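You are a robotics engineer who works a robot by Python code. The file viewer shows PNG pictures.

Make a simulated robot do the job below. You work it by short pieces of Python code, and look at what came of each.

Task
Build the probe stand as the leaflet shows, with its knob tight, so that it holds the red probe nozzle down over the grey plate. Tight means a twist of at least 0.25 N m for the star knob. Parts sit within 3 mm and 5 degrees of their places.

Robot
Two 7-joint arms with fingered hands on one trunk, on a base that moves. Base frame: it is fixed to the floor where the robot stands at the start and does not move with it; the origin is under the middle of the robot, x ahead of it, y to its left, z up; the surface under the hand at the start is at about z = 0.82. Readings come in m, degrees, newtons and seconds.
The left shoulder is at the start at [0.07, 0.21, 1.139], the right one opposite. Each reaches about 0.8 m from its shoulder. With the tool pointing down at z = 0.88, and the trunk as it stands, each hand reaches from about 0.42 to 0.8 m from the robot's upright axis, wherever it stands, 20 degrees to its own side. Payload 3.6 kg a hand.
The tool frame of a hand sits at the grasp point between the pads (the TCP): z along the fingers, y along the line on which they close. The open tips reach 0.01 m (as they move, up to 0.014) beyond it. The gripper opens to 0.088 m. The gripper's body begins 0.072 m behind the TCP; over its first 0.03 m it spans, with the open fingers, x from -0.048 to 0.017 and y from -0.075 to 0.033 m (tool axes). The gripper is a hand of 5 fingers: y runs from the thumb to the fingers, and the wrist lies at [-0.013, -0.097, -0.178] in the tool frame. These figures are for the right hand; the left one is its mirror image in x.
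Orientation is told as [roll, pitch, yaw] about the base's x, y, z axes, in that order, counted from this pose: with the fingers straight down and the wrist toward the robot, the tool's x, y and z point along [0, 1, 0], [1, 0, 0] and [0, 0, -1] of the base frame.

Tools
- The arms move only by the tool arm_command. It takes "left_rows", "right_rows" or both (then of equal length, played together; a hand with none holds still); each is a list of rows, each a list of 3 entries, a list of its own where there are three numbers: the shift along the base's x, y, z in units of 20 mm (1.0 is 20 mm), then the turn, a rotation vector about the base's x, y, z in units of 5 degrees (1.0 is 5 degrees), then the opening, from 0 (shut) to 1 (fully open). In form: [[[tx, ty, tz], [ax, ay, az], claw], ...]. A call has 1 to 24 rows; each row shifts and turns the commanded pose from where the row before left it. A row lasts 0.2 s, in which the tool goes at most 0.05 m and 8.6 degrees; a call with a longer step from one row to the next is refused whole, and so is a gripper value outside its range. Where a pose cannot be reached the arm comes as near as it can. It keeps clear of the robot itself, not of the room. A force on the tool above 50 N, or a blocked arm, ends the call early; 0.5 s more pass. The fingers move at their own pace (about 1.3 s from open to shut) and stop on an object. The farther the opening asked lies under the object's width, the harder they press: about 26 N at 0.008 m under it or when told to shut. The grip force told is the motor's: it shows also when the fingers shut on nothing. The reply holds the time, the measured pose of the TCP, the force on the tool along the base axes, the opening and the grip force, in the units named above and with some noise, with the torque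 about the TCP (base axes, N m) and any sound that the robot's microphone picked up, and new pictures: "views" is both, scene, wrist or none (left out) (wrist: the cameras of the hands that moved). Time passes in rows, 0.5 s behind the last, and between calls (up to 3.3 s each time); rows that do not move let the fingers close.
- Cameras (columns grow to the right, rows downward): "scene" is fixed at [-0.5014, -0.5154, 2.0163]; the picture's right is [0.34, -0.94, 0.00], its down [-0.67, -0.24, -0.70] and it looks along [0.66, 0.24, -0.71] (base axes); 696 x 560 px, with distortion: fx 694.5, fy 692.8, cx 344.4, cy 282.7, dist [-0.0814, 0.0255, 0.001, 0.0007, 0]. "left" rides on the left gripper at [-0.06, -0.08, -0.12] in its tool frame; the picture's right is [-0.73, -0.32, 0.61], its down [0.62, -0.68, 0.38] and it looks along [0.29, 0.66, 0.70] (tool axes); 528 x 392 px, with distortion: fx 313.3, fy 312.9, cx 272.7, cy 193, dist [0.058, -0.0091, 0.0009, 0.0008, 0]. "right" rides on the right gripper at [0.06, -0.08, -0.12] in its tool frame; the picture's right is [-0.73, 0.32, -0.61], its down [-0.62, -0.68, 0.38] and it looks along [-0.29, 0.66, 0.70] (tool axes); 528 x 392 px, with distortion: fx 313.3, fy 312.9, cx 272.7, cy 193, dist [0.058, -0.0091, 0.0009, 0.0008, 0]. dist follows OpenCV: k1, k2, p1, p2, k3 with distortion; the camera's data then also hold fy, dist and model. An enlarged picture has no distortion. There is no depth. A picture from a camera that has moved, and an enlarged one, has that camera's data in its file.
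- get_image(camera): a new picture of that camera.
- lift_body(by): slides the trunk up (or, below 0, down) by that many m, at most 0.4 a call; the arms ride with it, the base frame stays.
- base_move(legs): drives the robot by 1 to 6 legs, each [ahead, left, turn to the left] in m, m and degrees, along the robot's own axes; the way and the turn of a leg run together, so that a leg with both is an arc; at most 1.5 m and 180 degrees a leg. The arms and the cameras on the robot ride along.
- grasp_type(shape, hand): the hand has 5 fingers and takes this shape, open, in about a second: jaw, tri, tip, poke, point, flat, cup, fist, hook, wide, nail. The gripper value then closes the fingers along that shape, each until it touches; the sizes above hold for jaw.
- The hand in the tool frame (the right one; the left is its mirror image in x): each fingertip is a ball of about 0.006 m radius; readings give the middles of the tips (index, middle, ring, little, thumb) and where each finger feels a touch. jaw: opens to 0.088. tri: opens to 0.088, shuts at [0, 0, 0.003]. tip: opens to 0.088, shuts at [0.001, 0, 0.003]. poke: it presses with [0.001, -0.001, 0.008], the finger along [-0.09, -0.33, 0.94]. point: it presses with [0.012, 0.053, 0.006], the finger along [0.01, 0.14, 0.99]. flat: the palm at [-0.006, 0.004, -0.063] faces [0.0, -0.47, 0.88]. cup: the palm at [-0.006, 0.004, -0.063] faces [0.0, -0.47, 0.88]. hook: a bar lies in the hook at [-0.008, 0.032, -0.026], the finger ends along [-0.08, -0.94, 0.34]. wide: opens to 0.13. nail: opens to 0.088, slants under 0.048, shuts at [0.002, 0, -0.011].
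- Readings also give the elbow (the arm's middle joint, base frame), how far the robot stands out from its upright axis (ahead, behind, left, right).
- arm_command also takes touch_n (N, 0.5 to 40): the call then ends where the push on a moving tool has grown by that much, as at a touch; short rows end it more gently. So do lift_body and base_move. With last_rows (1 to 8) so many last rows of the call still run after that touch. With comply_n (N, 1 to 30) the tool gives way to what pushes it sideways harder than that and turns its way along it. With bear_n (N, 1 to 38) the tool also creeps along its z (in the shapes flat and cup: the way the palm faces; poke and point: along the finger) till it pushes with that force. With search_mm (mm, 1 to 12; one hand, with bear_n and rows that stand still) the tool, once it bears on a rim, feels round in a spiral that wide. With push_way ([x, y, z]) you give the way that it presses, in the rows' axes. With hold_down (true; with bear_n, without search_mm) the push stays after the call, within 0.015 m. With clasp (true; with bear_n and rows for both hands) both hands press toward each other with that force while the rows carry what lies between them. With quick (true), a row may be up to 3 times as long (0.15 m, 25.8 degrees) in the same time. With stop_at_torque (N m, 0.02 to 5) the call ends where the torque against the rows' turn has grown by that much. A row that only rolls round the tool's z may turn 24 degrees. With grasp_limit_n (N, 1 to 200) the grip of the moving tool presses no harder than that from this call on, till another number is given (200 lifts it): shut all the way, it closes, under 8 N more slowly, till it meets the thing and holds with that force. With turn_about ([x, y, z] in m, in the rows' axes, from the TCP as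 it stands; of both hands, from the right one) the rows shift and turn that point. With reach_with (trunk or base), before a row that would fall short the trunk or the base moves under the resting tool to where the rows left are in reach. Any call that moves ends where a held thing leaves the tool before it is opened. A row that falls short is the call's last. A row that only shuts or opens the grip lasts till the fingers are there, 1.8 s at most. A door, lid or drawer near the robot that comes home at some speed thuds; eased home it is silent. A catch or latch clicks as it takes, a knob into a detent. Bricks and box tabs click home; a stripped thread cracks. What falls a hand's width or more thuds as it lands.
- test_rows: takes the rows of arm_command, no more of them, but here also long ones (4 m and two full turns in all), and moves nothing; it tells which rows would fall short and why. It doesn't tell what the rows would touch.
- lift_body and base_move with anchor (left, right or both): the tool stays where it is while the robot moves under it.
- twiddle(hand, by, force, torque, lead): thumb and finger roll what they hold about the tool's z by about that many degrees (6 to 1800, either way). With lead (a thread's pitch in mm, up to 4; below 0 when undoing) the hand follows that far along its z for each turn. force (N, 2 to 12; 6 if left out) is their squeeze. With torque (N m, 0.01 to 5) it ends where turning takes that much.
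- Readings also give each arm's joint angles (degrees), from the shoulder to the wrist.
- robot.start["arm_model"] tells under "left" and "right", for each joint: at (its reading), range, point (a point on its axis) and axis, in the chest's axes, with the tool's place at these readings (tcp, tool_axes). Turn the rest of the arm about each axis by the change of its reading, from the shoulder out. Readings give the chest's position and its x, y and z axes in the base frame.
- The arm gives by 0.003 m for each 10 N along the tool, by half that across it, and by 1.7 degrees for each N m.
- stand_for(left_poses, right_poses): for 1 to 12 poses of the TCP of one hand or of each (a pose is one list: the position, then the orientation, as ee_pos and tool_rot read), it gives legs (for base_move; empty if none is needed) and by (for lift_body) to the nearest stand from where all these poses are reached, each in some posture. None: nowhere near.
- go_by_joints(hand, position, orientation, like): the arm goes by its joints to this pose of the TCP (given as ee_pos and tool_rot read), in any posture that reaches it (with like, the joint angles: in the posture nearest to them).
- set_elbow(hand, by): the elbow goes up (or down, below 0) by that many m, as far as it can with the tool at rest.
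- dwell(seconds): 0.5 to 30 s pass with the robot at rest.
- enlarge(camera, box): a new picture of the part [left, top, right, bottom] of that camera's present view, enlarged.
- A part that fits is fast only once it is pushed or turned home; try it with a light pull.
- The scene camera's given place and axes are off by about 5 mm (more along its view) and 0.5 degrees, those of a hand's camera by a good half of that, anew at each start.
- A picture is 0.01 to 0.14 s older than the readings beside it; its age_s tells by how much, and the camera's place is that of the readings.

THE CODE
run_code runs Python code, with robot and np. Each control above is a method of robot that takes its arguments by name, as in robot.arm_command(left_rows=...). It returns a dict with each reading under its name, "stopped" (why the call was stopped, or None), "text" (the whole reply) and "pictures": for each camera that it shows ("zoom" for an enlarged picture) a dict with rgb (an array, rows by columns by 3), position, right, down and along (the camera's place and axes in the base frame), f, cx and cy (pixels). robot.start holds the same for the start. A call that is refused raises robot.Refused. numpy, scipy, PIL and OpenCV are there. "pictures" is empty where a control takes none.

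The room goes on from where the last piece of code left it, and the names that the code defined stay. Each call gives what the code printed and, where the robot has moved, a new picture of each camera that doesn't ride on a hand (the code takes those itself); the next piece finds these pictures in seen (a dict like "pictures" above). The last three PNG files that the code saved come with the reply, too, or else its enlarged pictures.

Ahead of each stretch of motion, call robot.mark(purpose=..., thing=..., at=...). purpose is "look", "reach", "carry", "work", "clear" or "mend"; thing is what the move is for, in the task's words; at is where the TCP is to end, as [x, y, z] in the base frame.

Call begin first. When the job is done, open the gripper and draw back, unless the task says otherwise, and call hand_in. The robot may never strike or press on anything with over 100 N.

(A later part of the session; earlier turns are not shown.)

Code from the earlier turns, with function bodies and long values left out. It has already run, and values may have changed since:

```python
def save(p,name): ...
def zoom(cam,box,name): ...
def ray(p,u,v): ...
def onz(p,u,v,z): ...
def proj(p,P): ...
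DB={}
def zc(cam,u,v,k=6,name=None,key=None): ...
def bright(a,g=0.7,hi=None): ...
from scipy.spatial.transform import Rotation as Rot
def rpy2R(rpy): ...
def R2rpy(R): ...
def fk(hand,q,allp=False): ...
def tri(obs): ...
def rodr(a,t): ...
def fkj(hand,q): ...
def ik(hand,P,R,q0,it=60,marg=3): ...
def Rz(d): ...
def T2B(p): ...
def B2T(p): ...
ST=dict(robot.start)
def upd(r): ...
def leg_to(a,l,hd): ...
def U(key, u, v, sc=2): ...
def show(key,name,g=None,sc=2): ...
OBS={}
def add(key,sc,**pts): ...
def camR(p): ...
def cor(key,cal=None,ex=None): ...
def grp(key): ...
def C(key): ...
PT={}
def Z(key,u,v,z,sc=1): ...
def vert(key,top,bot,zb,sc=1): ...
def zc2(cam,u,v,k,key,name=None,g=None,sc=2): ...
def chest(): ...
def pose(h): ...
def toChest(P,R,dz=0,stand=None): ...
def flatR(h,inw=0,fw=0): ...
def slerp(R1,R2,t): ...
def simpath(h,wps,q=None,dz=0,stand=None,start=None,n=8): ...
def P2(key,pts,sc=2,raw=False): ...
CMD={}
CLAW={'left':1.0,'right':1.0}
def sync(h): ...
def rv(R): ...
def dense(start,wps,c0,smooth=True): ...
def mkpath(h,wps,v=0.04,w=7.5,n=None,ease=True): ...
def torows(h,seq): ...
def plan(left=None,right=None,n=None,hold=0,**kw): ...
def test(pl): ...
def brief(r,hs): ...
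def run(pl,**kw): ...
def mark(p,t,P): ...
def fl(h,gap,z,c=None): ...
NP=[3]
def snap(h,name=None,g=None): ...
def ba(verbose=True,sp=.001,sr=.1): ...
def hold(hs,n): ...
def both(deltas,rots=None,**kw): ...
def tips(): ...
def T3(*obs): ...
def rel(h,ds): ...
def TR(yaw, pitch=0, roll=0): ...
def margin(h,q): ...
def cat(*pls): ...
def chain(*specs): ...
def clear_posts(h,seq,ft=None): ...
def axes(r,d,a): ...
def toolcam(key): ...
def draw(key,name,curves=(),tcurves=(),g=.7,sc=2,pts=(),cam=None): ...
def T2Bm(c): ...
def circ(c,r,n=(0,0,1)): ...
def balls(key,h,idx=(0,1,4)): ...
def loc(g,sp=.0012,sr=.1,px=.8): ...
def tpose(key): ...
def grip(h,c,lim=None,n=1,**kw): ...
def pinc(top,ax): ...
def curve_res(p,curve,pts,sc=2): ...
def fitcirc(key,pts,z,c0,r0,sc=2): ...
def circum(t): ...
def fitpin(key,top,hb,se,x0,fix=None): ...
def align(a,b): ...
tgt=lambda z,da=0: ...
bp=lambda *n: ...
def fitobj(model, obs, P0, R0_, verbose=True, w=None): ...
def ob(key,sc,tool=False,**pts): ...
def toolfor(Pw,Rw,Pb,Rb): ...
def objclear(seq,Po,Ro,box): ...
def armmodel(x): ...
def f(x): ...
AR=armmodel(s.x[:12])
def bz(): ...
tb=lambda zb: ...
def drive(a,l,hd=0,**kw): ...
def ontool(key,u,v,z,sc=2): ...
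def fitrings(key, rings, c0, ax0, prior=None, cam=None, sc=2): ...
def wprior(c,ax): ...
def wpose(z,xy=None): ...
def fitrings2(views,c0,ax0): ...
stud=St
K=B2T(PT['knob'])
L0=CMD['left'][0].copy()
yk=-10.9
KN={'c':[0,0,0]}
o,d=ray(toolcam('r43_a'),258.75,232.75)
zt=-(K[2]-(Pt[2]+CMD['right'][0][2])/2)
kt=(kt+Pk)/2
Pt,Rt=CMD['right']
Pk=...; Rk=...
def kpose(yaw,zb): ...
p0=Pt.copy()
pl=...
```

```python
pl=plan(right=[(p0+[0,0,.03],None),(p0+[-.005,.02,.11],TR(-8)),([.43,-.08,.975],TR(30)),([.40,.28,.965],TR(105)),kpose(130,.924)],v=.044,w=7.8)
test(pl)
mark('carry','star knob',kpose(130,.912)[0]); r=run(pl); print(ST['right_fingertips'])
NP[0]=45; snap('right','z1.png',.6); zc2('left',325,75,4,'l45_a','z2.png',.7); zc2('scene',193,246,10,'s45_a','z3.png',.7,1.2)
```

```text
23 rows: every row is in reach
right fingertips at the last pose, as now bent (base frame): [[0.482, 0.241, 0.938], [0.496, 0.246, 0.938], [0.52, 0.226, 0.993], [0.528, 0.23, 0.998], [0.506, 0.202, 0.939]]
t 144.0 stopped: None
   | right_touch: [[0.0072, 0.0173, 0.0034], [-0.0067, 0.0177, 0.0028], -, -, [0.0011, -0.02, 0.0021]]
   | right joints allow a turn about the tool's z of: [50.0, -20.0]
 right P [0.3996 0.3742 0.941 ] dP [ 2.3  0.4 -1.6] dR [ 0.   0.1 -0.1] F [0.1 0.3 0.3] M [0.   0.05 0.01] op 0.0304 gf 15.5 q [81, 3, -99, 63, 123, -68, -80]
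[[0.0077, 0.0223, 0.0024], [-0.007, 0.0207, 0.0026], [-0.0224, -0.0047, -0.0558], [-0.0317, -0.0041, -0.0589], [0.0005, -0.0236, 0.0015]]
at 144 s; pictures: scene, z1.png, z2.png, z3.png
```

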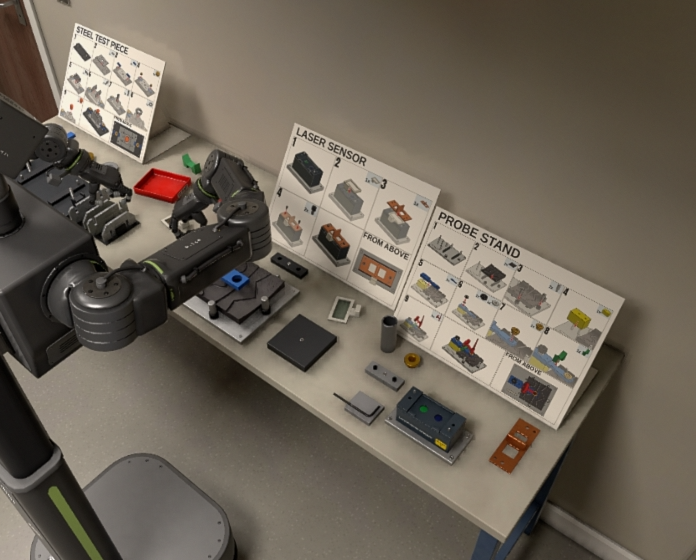

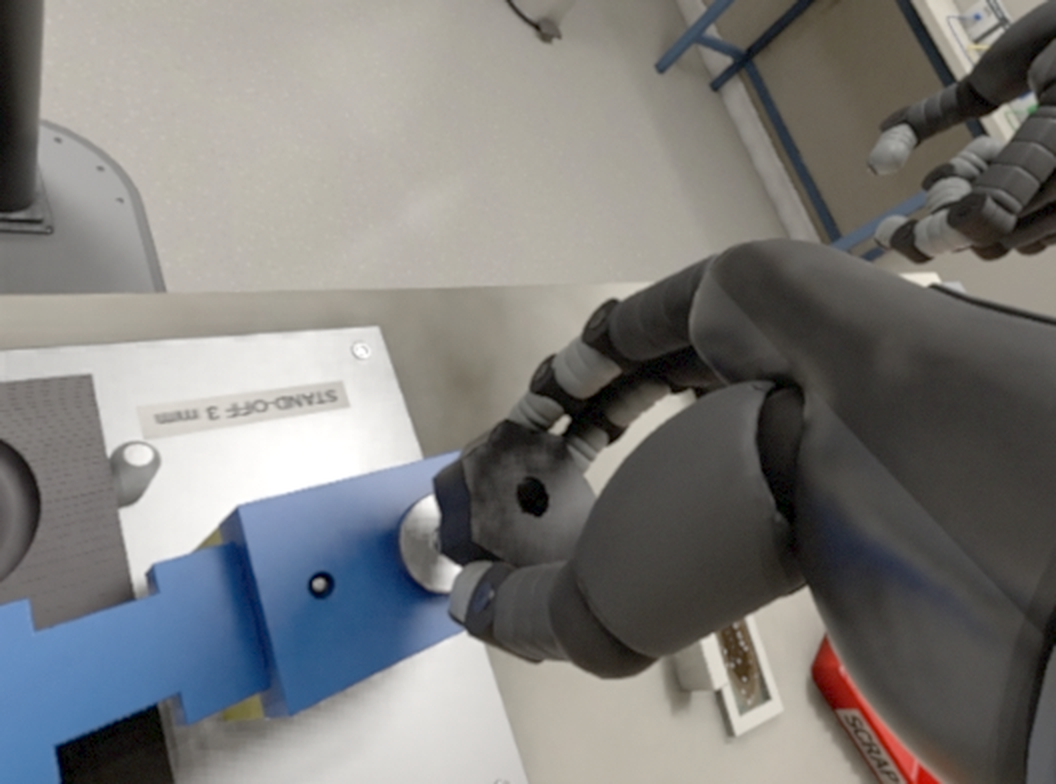

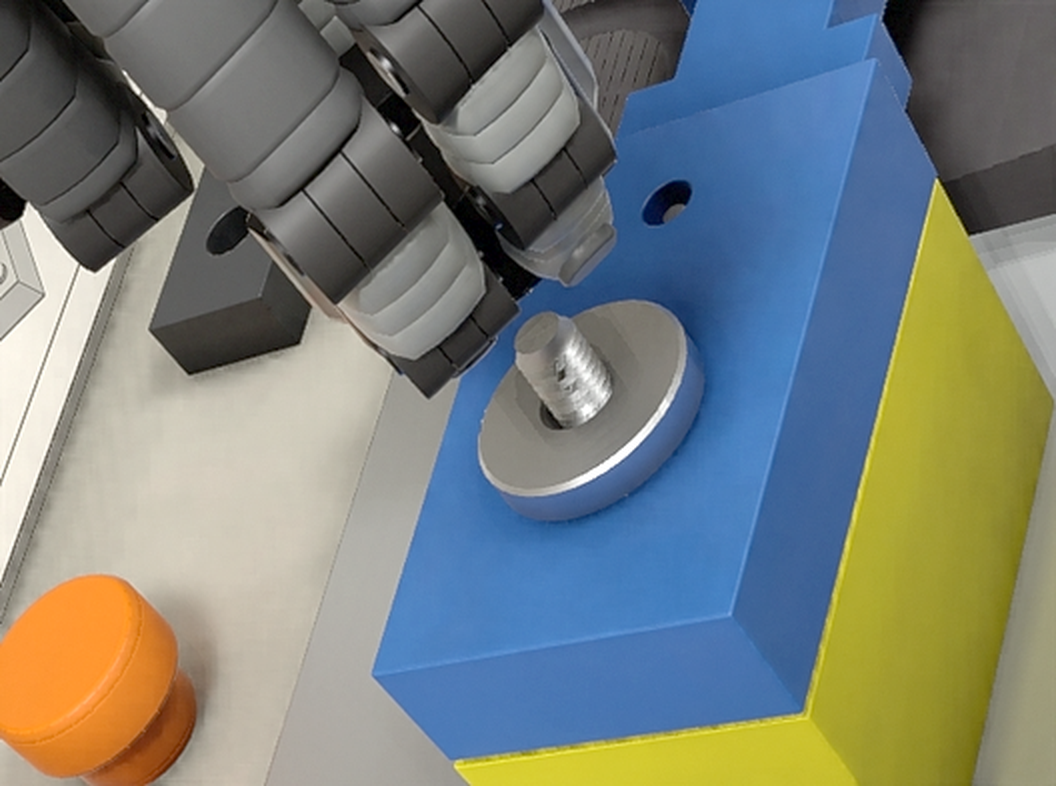

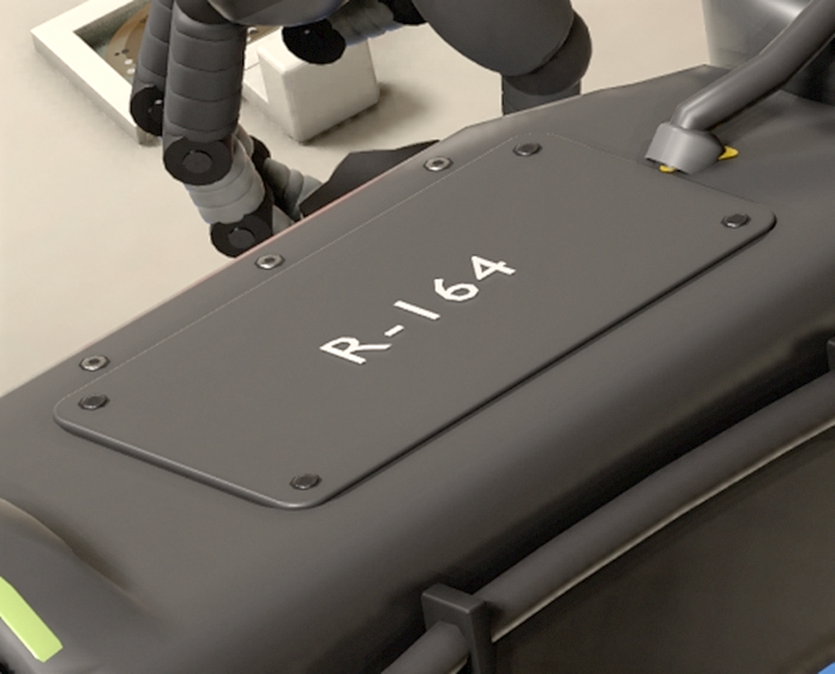

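```python
import inspect
show('r45_full','a.png',.7)
zc2('right',266,248,3,'r45_a','b.png',.7)
for n in ['post','pL1','pL2','pB1','pB2','sFL','sFR','sNR','stud','hs','hNL','hNR','lfBL','lfM']:
    print(n,B2T(PT[n]).round(4),((proj(C('r45_full'),PT[n])[0]+.5)*2-.5).round(0))
show('l45_a','c.png',.7)
```

```text
post [0.3969 0.3395 0.8944] [317. 581.]
pL1 [0.3469 0.3135 0.8679] [135. 449.]
pL2 [0.4469 0.3143 0.8667] [225. 852.]
pB1 [0.4786 0.2809 0.8669] [  61. 1167.]
pB2 [0.4792 0.1852 0.8666] [721. 231.]
sFL [0.4844 0.4046 0.8336] [501. 791.]
sFR [0.486  0.1454 0.8335] [ 9858. -7706.]
sNR [0.3101 0.1442 0.8337] [-887.  483.]
stud [0.3967 0.3734 0.9134] [465. 525.]
hs [0.5473 0.2136 0.836 ] [-163. 1611.]
hNL [0.5332 0.2628 0.8348] [ -23. 1549.]
hNR [0.5338 0.1638 0.8351] [ 8244. -9316.]
lfBL [0.5915 0.3376 0.8327] [ 429. 1446.]
lfM [0.5923 0.2044 0.8319] [ 1240. -1077.]
at 144 s; pictures: a.png, b.png, c.png
```

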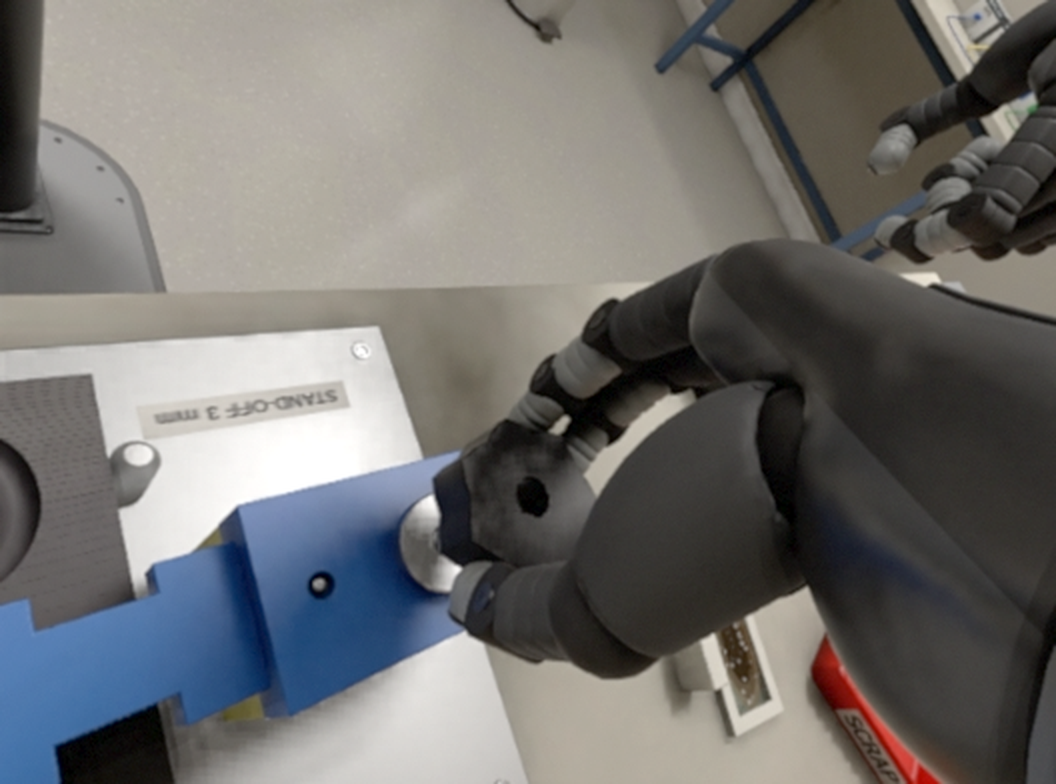

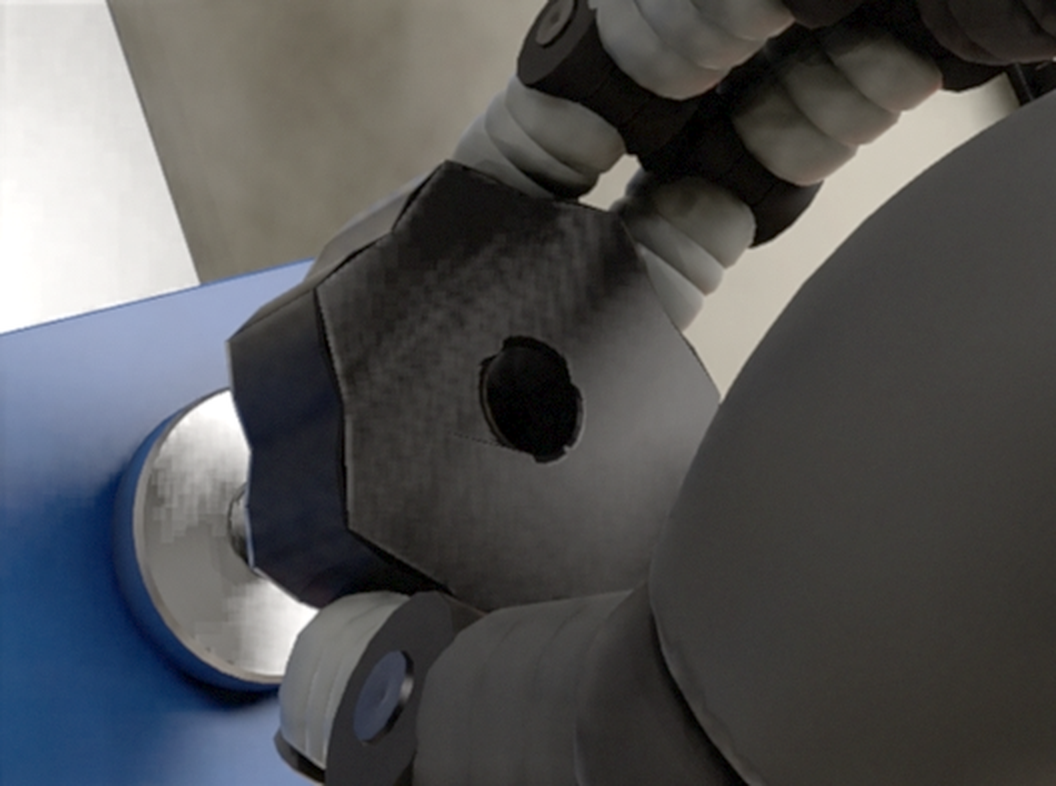

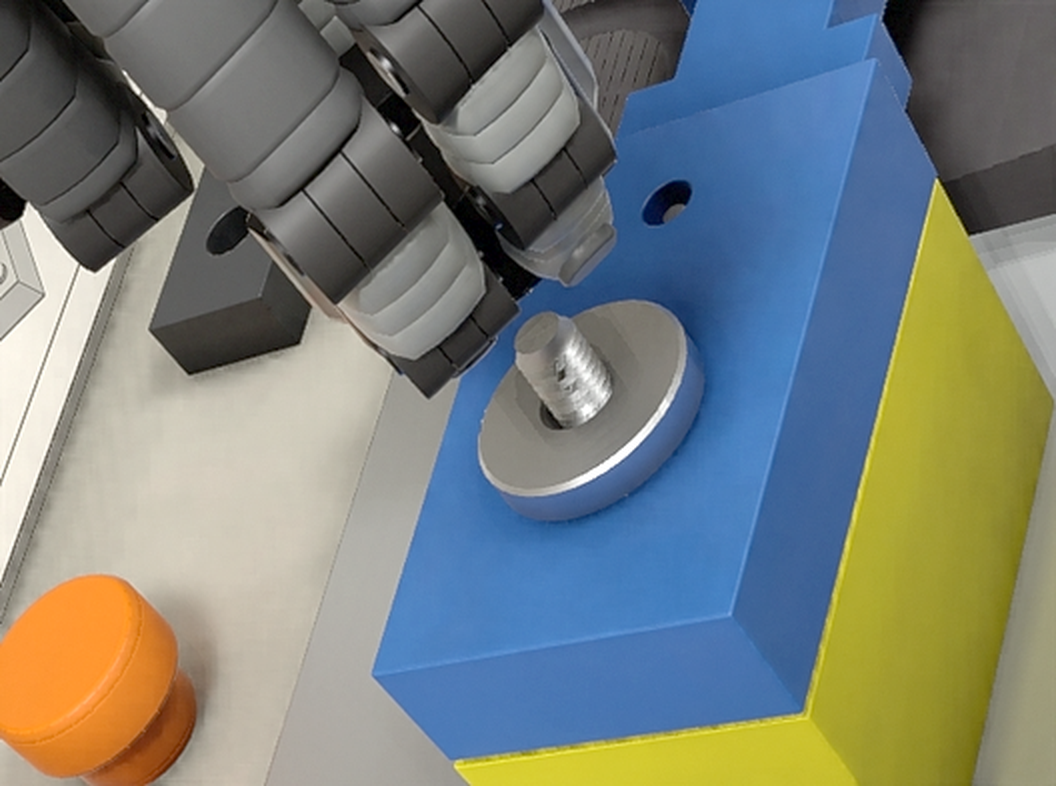

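```python
zc2('right',115,260,3,'r45_b','a.png',.7)
zc2('right',200,340,4,'r45_c','b.png',.9)
print(OBS['post'],OBS['pL1'],OBS['sFL'])
```

```text
{'s1_base': (272.0, 92.0), 's1_block': (675.0, 324.0), 'l0_base': (399.25, 259.25), 'l1_base': (476.75, 157.75), 'l2_base': (475.75, 159.75), 'l7_b': (342.75, 241.25), 'r19_a': (328.75, 162.25), 'l39_b': (217.75, 370.25), 's39_a': (485.1666666666667, 445.1666666666667), 'l40_a': (433.75, 120.75)} {'s1_base': (240.0, 215.0), 'r19_a': (220.75, 333.25), 'l24_c': (412.75, 243.75), 'l29_c': (291.75, 296.75), 'l30_a': (387.25, 344.75)} {'s1_base': (328.0, 31.0), 'l0_base': (172.25, 72.25), 'l1_base': (274.25, 116.75), 'r3_a': (143.25, 368.75), 'l2_base': (273.25, 117.75), 'r19_a': (302.25, 95.75), 'l9_arm': (458.25, 24.25), 'l39_a': (275.25, 125.75), 'l40_a': (208.25, 102.75)}
at 144 s; pictures: a.png, b.png
```

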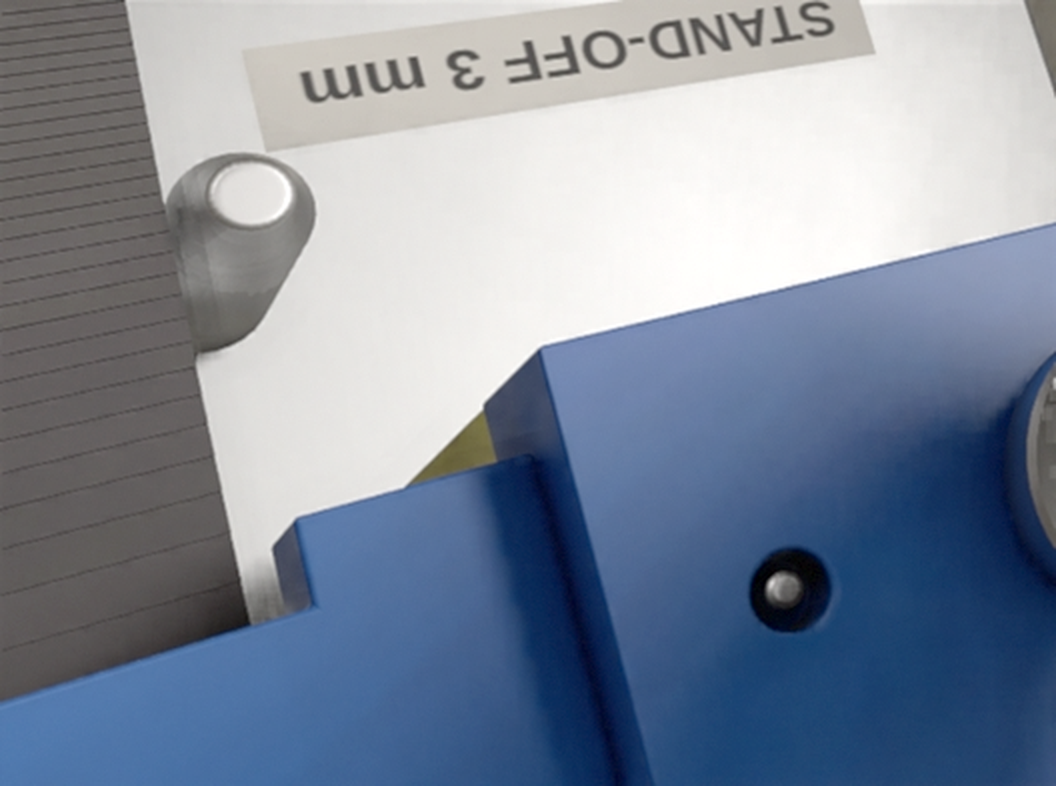

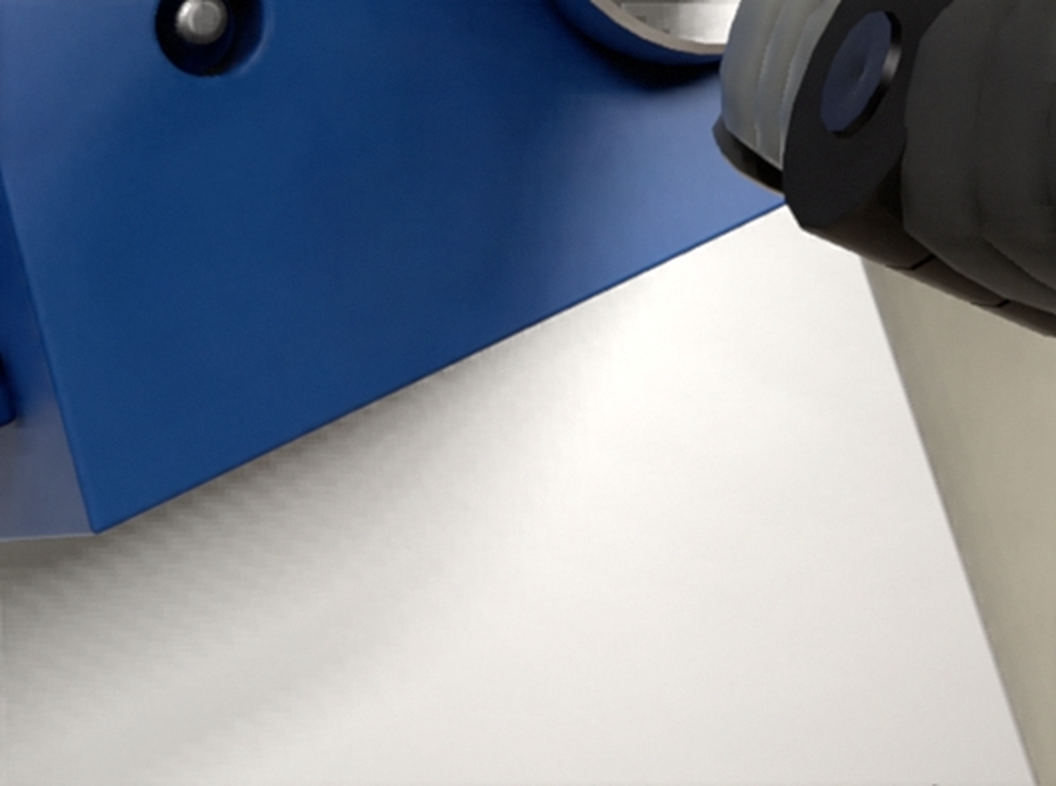

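```python
add('r45_b',2,post=(783,588),pL1=(250,193))
P,R=loc('r45')
print(P,CMD['right'][0], np.degrees(Rot.from_matrix(R@CMD['right'][1].T).as_rotvec()))
print(Z('r45_b',543,348,.8955,2),Z('r45_c',97,531,.8955,2))
print(AR if isinstance(AR,dict) else type(AR))
kc=P+R@Pk; print('knob top',kc,'axis',R@Rk@[0,0,1],'bottom',kc-.022*(R@Rk@[0,0,1]),stud)
tc=[np.array([Pk+Rk@np.array(KN[f't{i%7}']) for i in range(8)]),np.array([Pk]),np.array([Pk+Rk@np.array([.004*np.cos(t),.004*np.sin(t),0]) for t in np.linspace(0,6.3,30)])]
draw('r45_a','a.png',curves=[circ(np.array([stud[0],stud[1],.9015]),.014) if False else np.array([[stud[0]+.014*np.cos(t),stud[1]+.014*np.sin(t),.9015] for t in np.linspace(0,6.3,50)])],tcurves=tc)
```

```text
r45 shift [-0.9 -0.9  2. ] [ 0.01  0.07 -0.04] {'post': 0.7, 'pL1': 0.9}
[0.3974 0.373  0.9435] [0.3972 0.3738 0.9426] [ 0.0818  0.1546 -0.1102]
[0.3723 0.3259 0.8955] [0.4223 0.3259 0.8955]
{'H1': [0, 0, 0], 'H2': [np.float64(0.033811678295350533), 0, 0], 'hFL': [np.float64(0.047627160251284745), np.float64(0.024616822601145966), 0], 'hFR': [np.float64(0.047627160251284745), np.float64(-0.024616822601145966), 0], 'hNL': [np.float64(-0.03164989113729829), np.float64(0.024616822601145966), 0], 'hNR': [np.float64(-0.03164989113729829), np.float64(-0.024616822601145966), 0], 'hFRb': [np.float64(0.047627160251284745), np.float64(-0.024616822601145966), np.float64(-0.019259299670127385)], 'hNRb': [np.float64(-0.03164989113729829), np.float64(-0.024616822601145966), np.float64(-0.019259299670127385)], 'hNLb': [np.float64(-0.03164989113729829), np.float64(0.024616822601145966), np.float64(-0.019259299670127385)], 'nNL': [np.float64(0.06504027870861394), np.float64(0.017683991483631013), np.float64(-0.007965360232392152)], 'nNR': [np.float64(0.06504027870861394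), np.float64(-0.017683991483631013), np.float64(-0.007965360232392152)], 'nFL': [np.float64(0.08630059689766298), np.float64(0.017683991483631013), np.float64(-0.007965360232392152)], 'nFR': [np.float64(0.08630059689766298), np.float64(-0.017683991483631013), np.float64(-0.007965360232392152)], 'nFRb': [np.float64(0.08630059689766298), np.float64(-0.017683991483631013), np.float64(-0.019259299670127385)], 'nNRb': [np.float64(0.06504027870861394), np.float64(-0.017683991483631013), np.float64(-0.019259299670127385)], 'iNL': [np.float64(0.06504027870861394), np.float64(0.010914240046899157), np.float64(-0.007965360232392152)], 'iNR': [np.float64(0.06504027870861394), np.float64(-0.010914240046899157), np.float64(-0.007965360232392152)], 'iFL': [np.float64(0.08630059689766298), np.float64(0.010914240046899157), np.float64(-0.007965360232392152)], 'iFR': [np.float64(0.08630059689766298), np.float64(-0.010914240046899157), np.float64(-0.007965360232392152)], 'eL': [np.float64(0.16034763965181242), np.float64(0.017683991483631013), np.float64(-0.007965360232392152)], 'eR': [np.float64(0.16034763965181242), np.float64(-0.017683991483631013), np.float64(-0.007965360232392152)], 'eRb': [np.float64(0.16034763965181242), np.float64(-0.017683991483631013), np.float64(-0.019259299670127385)], 'eLb': [np.float64(0.16034763965181242), np.float64(0.017683991483631013), np.float64(-0.019259299670127385)], 'eye': [np.float64(0.1393136934493575), 0, np.float64(-0.007965360232392152)]}
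knob top [0.3969 0.3726 0.9469] axis [ 0.0027 -0.0014  1.    ] bottom [0.3968 0.3726 0.9249] [0.3967 0.3734 0.9137]
at 144 s; pictures: a.png
```

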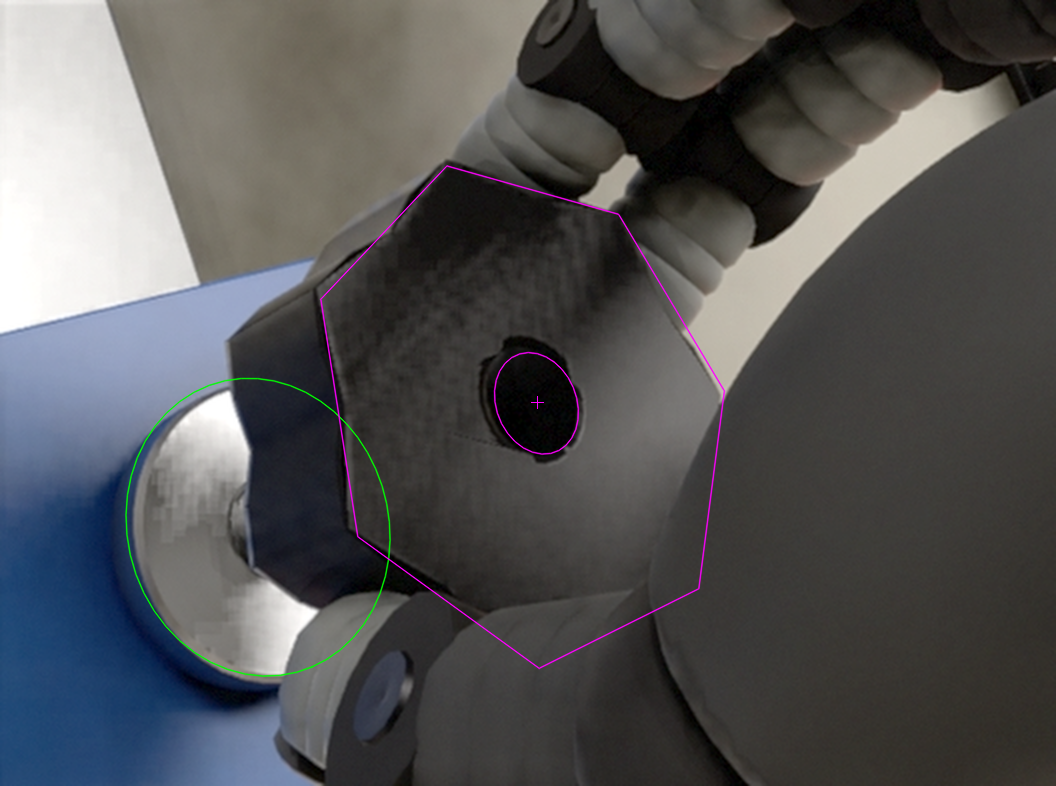

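```python
uv={n:((proj(toolcam('r45_a'),Pk+Rk@np.array(KN[n]))[0]+.5)*2-.5).round() for n in KN}; print(uv)
def near(u,v,pre): return min([n for n in uv if n.startswith(pre)],key=lambda n:np.hypot(*(uv[n]-[u,v])))
pts={near(u,v,'t'):(u,v) for u,v in [(447,161),(620,213),(722,398),(318,288),(350,528)]}
pts['c']=(531,398)
pts.update({near(u,v,'b'):(u,v) for u,v in [(230,342),(253,566)]})
print(pts)
P2,R2=fitobj(KN,ob('r45_a',2,True,**pts),Pk,Rk)
print(P2,Pk,np.degrees(Rot.from_matrix(R2@Rk.T).as_rotvec()))
kc=P+R@P2; print('knob top',kc,'axis',R@R2@[0,0,1],'bottom',kc-.022*(R@R2@[0,0,1]),stud)
```

```text
{'c': array([537., 402.]), 't0': array([618., 214.]), 'b0': array([522., 265.]), 't1': array([446., 165.]), 'b1': array([356., 222.]), 't2': array([320., 299.]), 'b2': array([231., 351.]), 't3': array([357., 536.]), 'b3': array([262., 574.]), 't4': array([539., 668.]), 'b4': array([434., 696.]), 't5': array([698., 588.]), 'b5': array([591., 619.]), 't6': array([724., 390.]), 'b6': array([622., 431.])}
{'t1': (447, 161), 't0': (620, 213), 't6': (722, 398), 't2': (318, 288), 't3': (350, 528), 'c': (531, 398), 'b2': (230, 342), 'b3': (253, 566)}
res [0.6 1.1 1.5 0.4 0.8 1.4 1.  0.2]
[ 0.0012 -0.0002 -0.0038] [ 0.0007  0.     -0.0034] [0.1123 0.1801 1.6304]
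knob top [0.3966 0.3721 0.9473] axis [0.0035 0.0021 1.    ] bottom [0.3965 0.372  0.9253] [0.3967 0.3734 0.9137]
at 144 s; pictures: none, as the robot has not moved
```

```python
Pk=P2; Rk=R2
CMD['right']=(P,R)
Pg,Rg=kpose(128.4,.917); print(Pg,np.degrees(Rot.from_matrix(Rg@R.T).as_rotvec()))
mark('carry','star knob',kpose(128.4,.910)[0])
rows=[(P+(Pg-P)*np.array([.6,.6,.4]),slerp(R,Rg,.6) if False else Rg,0.),(P+(Pg-P)*np.array([1,1,.75]),Rg,0.),(Pg,Rg,0.)]+[(Pg-np.array([0,0,.0015*i]),Rg,0.) for i in range(1,8)]
r=run({'right':rows},touch_n=3)
print(r['text'][:1200])
NP[0]+=1; k=snap('right'); zc2('right',266,248,3,f'r{NP[0]}_a','a.png',.7); zc2('right',160,260,3,f'r{NP[0]}_b','b.png',.7)
DB[f'l{NP[0]}_a']=robot.enlarge(camera='left',box=[0,0,528,392])['pictures']['zoom']
u,v=proj(DB[f'l{NP[0]}_a'],PT['stud'])[0]; print(u,v,NP)
u,v=proj(robot.get_image(camera='left')['pictures']['left'],PT['stud'])[0]
zc2('left',u,v,5,f'l{NP[0]}_a','c.png',.7)
```

```text
[0.3975 0.3743 0.9352] [ 0.1204 -0.1994  0.141 ]
t 146.6 stopped: stopped in row 10 (right hand): the force on the tool changed by as much as was asked; the commanded pose now lies on the row's line, as far along as the tool got
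   | right_touch: [[0.0068, 0.0185, 0.0033], [-0.0062, 0.0176, 0.0029], -, -, [0.0009, -0.0202, 0.0023]]
   | right joints allow a turn about the tool's z of: [50.0, -20.0]
   | stopped in row 10 (right hand): the force on the tool changed by as much as was asked; the commanded pose now lies on the row's line, as far along as the tool got
 right P [0.3979 0.3752 0.9239] dP [ 0.4  0.9 -0.8] dR [-0.2  0.2 -0.1] F [2.1 1.3 0.1] M [ 0.03  0.   -0.02] op 0.0304 gf 14.9 q [79, 2, -99, 61, 122, -68, -82]
clock: 146.6
left_ee_pos: [0.4942, 0.4247, 0.9798]
left_tool_rot: [-0.2, -0.2, -64.0]
left_force: [0.0, 0.7, -0.3]
left_torque: [-0.05, -0.01, 0.0]
left_opening: 0.0402
left_grasp_force: 0.0
left_shape: nail
left_fingertips: [[-0.001, 0.026, -0.01], [0.008, -0.0032, -0.0405], [0.0211, -0.0071, -0.0456], [0.0311, -0.0075, -0.0524], [0.0004, -0.0272, -0.0109]]
left_joint angles: [108.0, 91.1, -124.0, 127.6, 86.5, -40.8, -10.8]
left_elbow: [0.2812, 0.7379, 1.2271]
right_ee_pos: [0.4984, 0.2252, 0.9239]
right_tool_rot: [0.6, 0.5, 111.2]
right_force: [2.4, 0.5, 0.1]
right_torque: [0.03, -0.01, -0.02]
right_opening: 0.0304
right_grasp_force: 14.9
right_shape: tri
right_fingertips: [[0.0077, 0.0223, 0.0024], [-0.007, 0.0207, 0.0026], [-0.0224, -0.0047, -0.0558], [-0.0317, -0.0041, -0.0589], [0.0005, -0.0235, 0.0026]]
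right_touch: [[0.0068, 0.0185, 0.0033], [-0.0062, 0.0176, 0.0029], -, -, [0.0009, -0.0202, 0.0023]]
right_joint angles: [79.1, 2.3, -99.0, 61.2, 122.2, -67.7, -81.7]
right_elbow: [0.3106, -0.0243, 1.1754]
right joints allow a turn about the tool's z of: [50.0, -20.0]
trunk travel left (down, up): [-0.773, 0.167]
robot x, y, heading: [0.0223, 0.2819, -19.3]
stands out: [0.6, 0
322.3460096044571 61.265324821353005 [46]
at 147 s; pictures: scene, a.png, b.png, c.png
```

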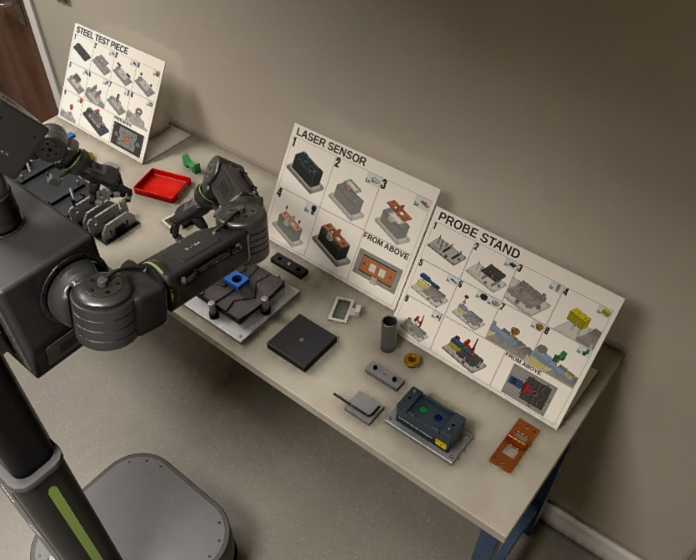

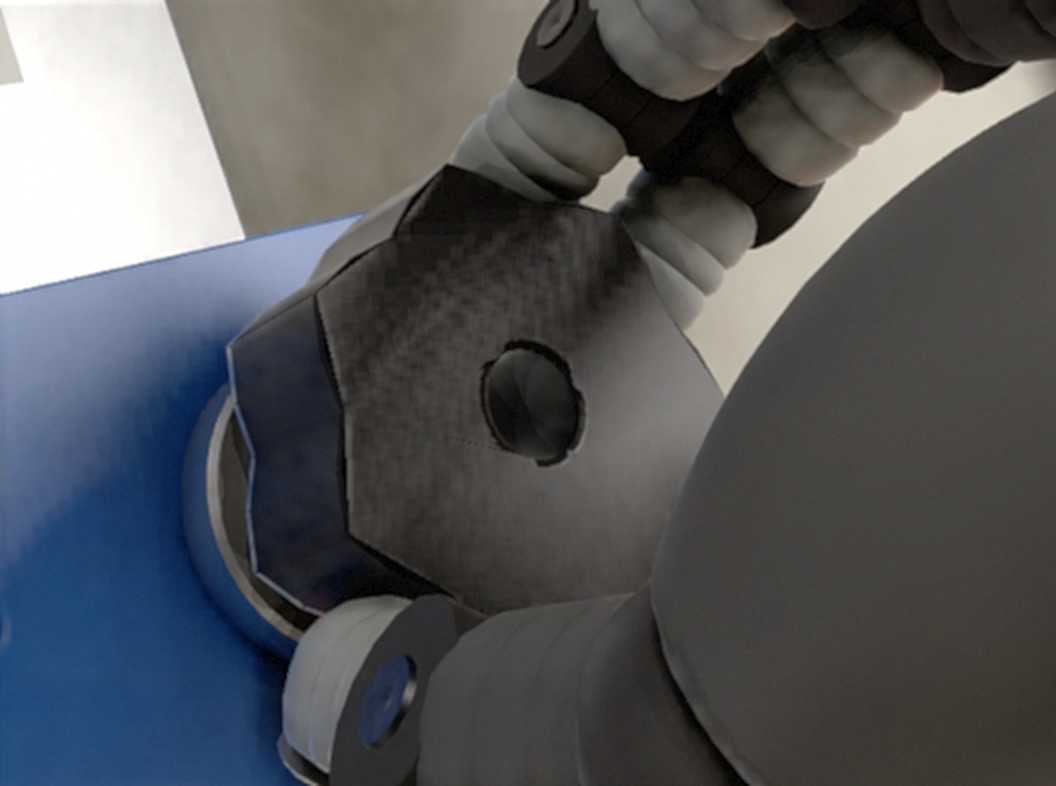

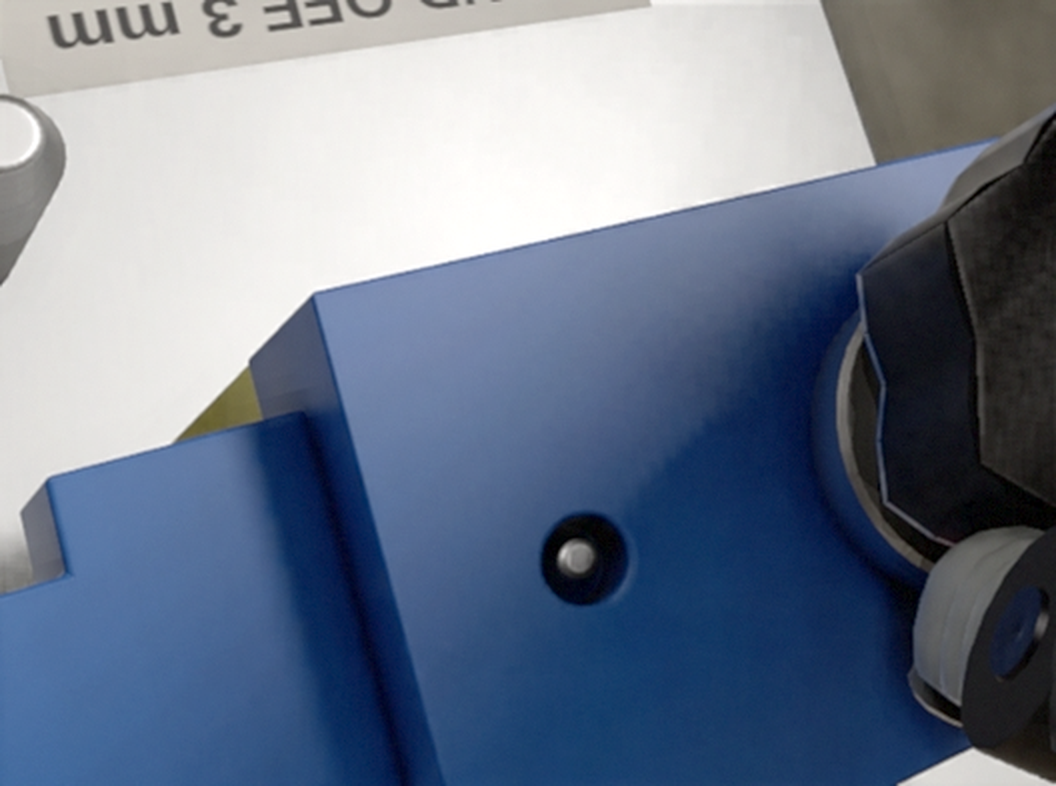

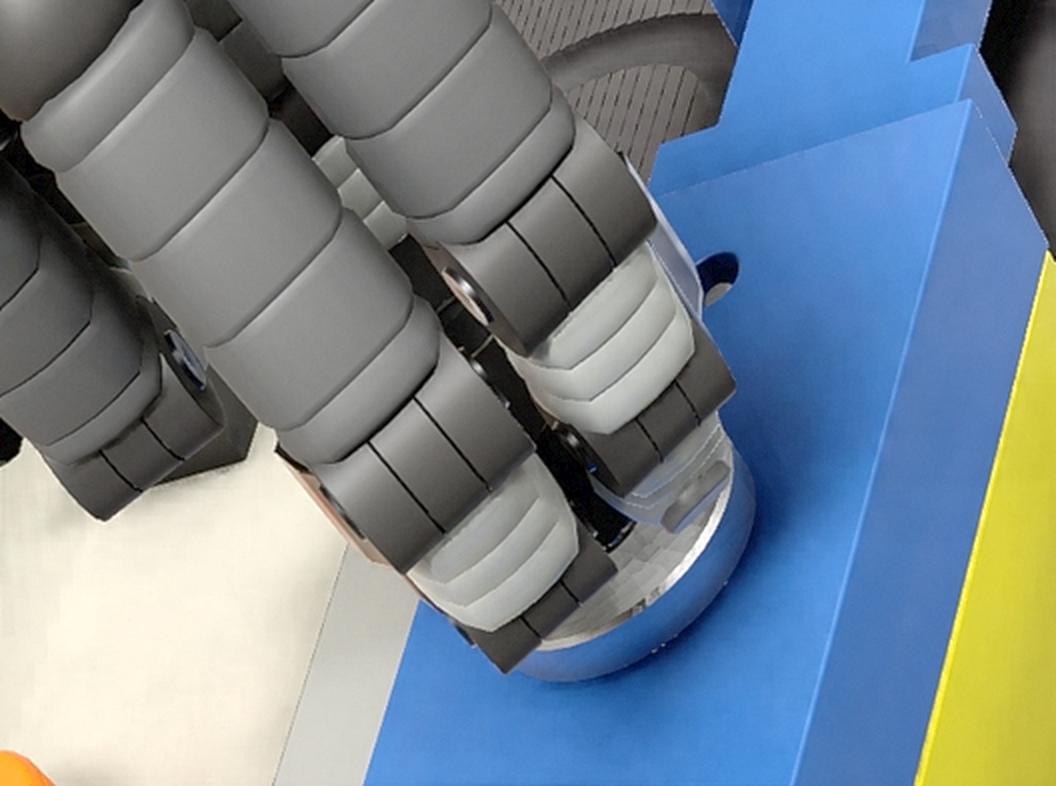

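```python
add('r46_b',2,post=(575,557))
zc2('right',60,220,4,'r46_c','a.png',.7)
pts={'t1':(446,166),'t0':(618,212),'t6':(722,396),'t2':(316,296),'t3':(350,534),'c':(533,401),'b2':(230,347),'b3':(255,572)}
P2,R2=fitobj(KN,ob('r46_a',2,True,**pts),Pk,Rk); print(P2,Pk,np.degrees(Rot.from_matrix(R2@Rk.T).as_rotvec()))
print(r['text'][1200:])
```

```text
res [0.8 1.6 1.3 0.3 0.1 0.8 0.9 0.6]
[ 0.001  -0.0002 -0.0034] [ 0.0012 -0.0002 -0.0038] [-0.634  -0.282  -0.8577]
.267, 0.585, 0.267]
chest position: [0.0283, 0.2824, 1.2364]
chest axes: [[0.9446, -0.3283, -0.0028], [0.3283, 0.9446, -0.0018], [0.0033, 0.0008, 1.0]]
stopped in row 10 (right hand): the force on the tool changed by as much as was asked; the commanded pose now lies on the row's line, as far along as the tool got
at 147 s; pictures: a.png
```

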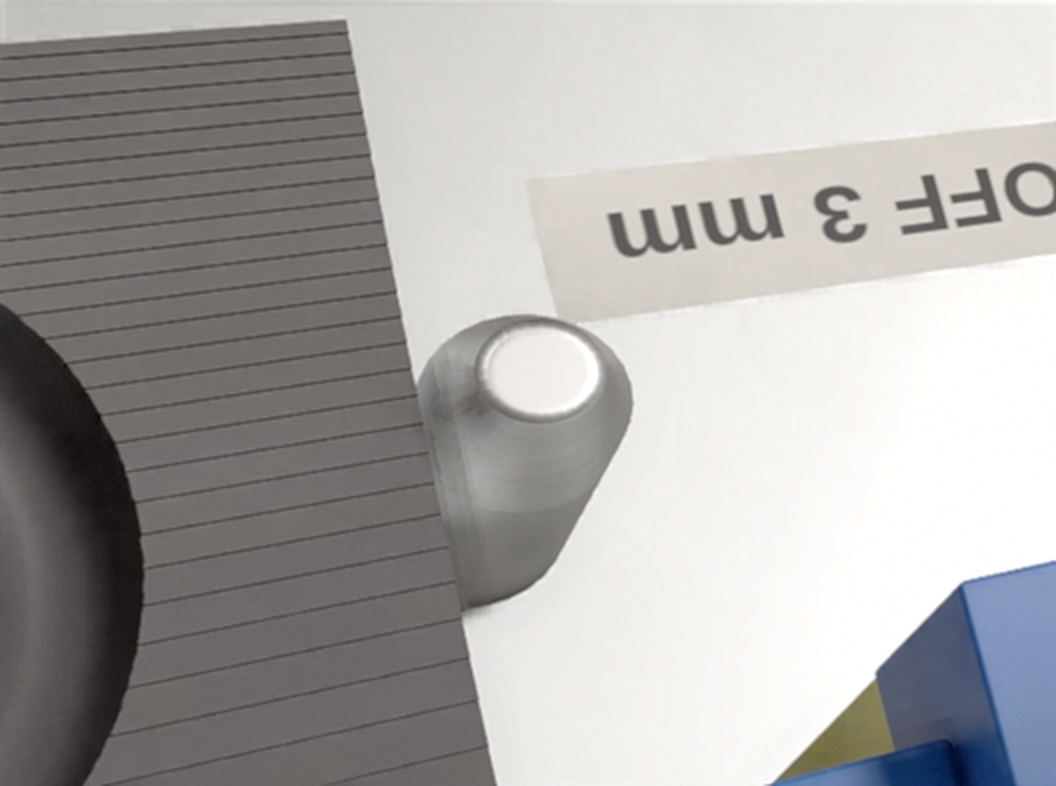

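```python
add('r46_c',2,pL1=(539,369))
P,R=loc('r46'); Pk,Rk=P2,R2
kc=P+R@Pk; print(P,'knob top',kc,'axis',R@Rk@[0,0,1],'bottom',kc-.022*(R@Rk@[0,0,1]),stud)
CMD['right']=(P,R)
def turnrows(h,c,deg,n,dz=0,claw=None,shift=(0,0,0)):
    P,R=CMD[h]; c=np.array([c[0],c[1],P[2]]); out=[]
    for t in np.linspace(0,1,n+1)[1:]:
        Q=Rz(deg*t); out.append((c+Q@(P-c)+np.array([0,0,dz*t])+np.array(shift)*min(1,t*n/2),Q@R,CLAW[h] if claw is None else claw))
    return out
rows=turnrows('right',kc,-136,17)
test({'right':rows})
simpath('right',[x[:2] for x in rows[1::2]],n=2)
rows=turnrows('right',kc,-184,23)
test({'right':rows})
```

```text
r46 shift [-1.3 -1.4  2. ] [ 0.02  0.09 -0.05] {'post': 0.8, 'pL1': 0.7}
[0.3975 0.3744 0.9269] knob top [0.3969 0.3737 0.9303] axis [ 0.0069 -0.0095  0.9999] bottom [0.3967 0.3739 0.9083] [0.3967 0.3734 0.9137]
17 rows: every row is in reach
right fingertips at the last pose, as now bent (base frame): [[0.52, 0.222, 0.922], [0.513, 0.209, 0.922], [0.485, 0.205, 0.98], [0.481, 0.196, 0.984], [0.476, 0.233, 0.923]]
right [0.398 0.374 0.927] err 0.1 0.1 [  81.    8. -101.   71.  119.  -55.  -64.]
right [0.398 0.374 0.927] err 0.2 0.2 [  85.   11. -107.   81.  113.  -41.  -43.]
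right [0.398 0.374 0.927] err 0.1 0.1 [  92.   11. -117.   88.  102.  -27.  -13.]
right [0.398 0.373 0.927] err 0.2 0.2 [ 102.    6. -129.   95.   74.  -18.   38.]
right [0.398 0.373 0.927] err 0.0 0.0 [  96.    9. -122.   99.   53.  -34.   66.]
right [0.398 0.373 0.927] err 0.0 0.0 [  93.    8. -118.  101.   46.  -49.   83.]
right [0.397 0.373 0.927] err 0.0 0.0 [  91.    5. -115.  100.   45.  -63.   97.]
right [0.397 0.373 0.927] err 0.0 0.0 [  89.    1. -113.   98.   48.  -74.  109.]
23 rows: every row is in reach
right fingertips at the last pose, as now bent (base frame): [[0.511, 0.206, 0.922], [0.496, 0.202, 0.922], [0.474, 0.221, 0.98], [0.466, 0.218, 0.984], [0.49, 0.246, 0.923]]
at 147 s; pictures: scene
```

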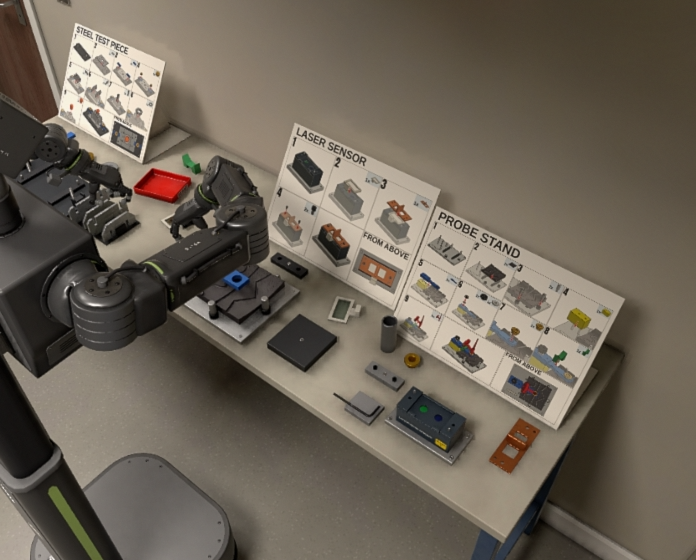

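```python
mark('work','star knob',P)
rows=turnrows('right',kc,-136,17,shift=(.0002,0.,0))
r=run({'right':rows},bear_n=3,stop_at_torque=.2)
print(r['text'][-500:])
NP[0]+=1; k=snap('right','a.png',.7); zc2('right',266,248,3,f'r{NP[0]}_a','b.png',.7)
u,v=proj(robot.get_image(camera='left')['pictures']['left'],PT['stud'])[0]
zc2('left',u,v,5,f'l{NP[0]}_a','c.png',.7); print(NP)
```

```text
t 150.6 stopped: None
   | right_touch: [[0.0075, 0.0181, 0.0032], [-0.0055, 0.0173, 0.0029], -, -, [0.0018, -0.0196, 0.0017]]
   | right joints allow a turn about the tool's z of: [40.0, -70.0]
 right P [0.3976 0.3715 0.9231] dP [ 0.5 -1.2 -3.8] dR [-0.3  0.1  0.4] F [-0.6 -1.8  1.5] M [-0.01 -0.    0.03] op 0.031 gf 15.1 q [85, 0, -109, 95, 47, -82, 112]
0.0032], [-0.0055, 0.0173, 0.0029], -, -, [0.0018, -0.0196, 0.0017]]
right_joint angles: [84.9, -0.2, -109.4, 95.2, 46.7, -82.0, 111.6]
right_elbow: [0.318, -0.0136, 1.2008]
right joints allow a turn about the tool's z of: [40.0, -70.0]
trunk travel left (down, up): [-0.773, 0.167]
robot x, y, heading: [0.0223, 0.2819, -19.3]
stands out: [0.518, 0.267, 0.585, 0.269]
chest position: [0.0274, 0.2824, 1.2364]
chest axes: [[0.9445, -0.3284, -0.0021], [0.3284, 0.9445, -0.0016], [0.0025, 0.0009, 1.0]]
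[47]
at 151 s; pictures: scene, a.png, b.png, c.png
```

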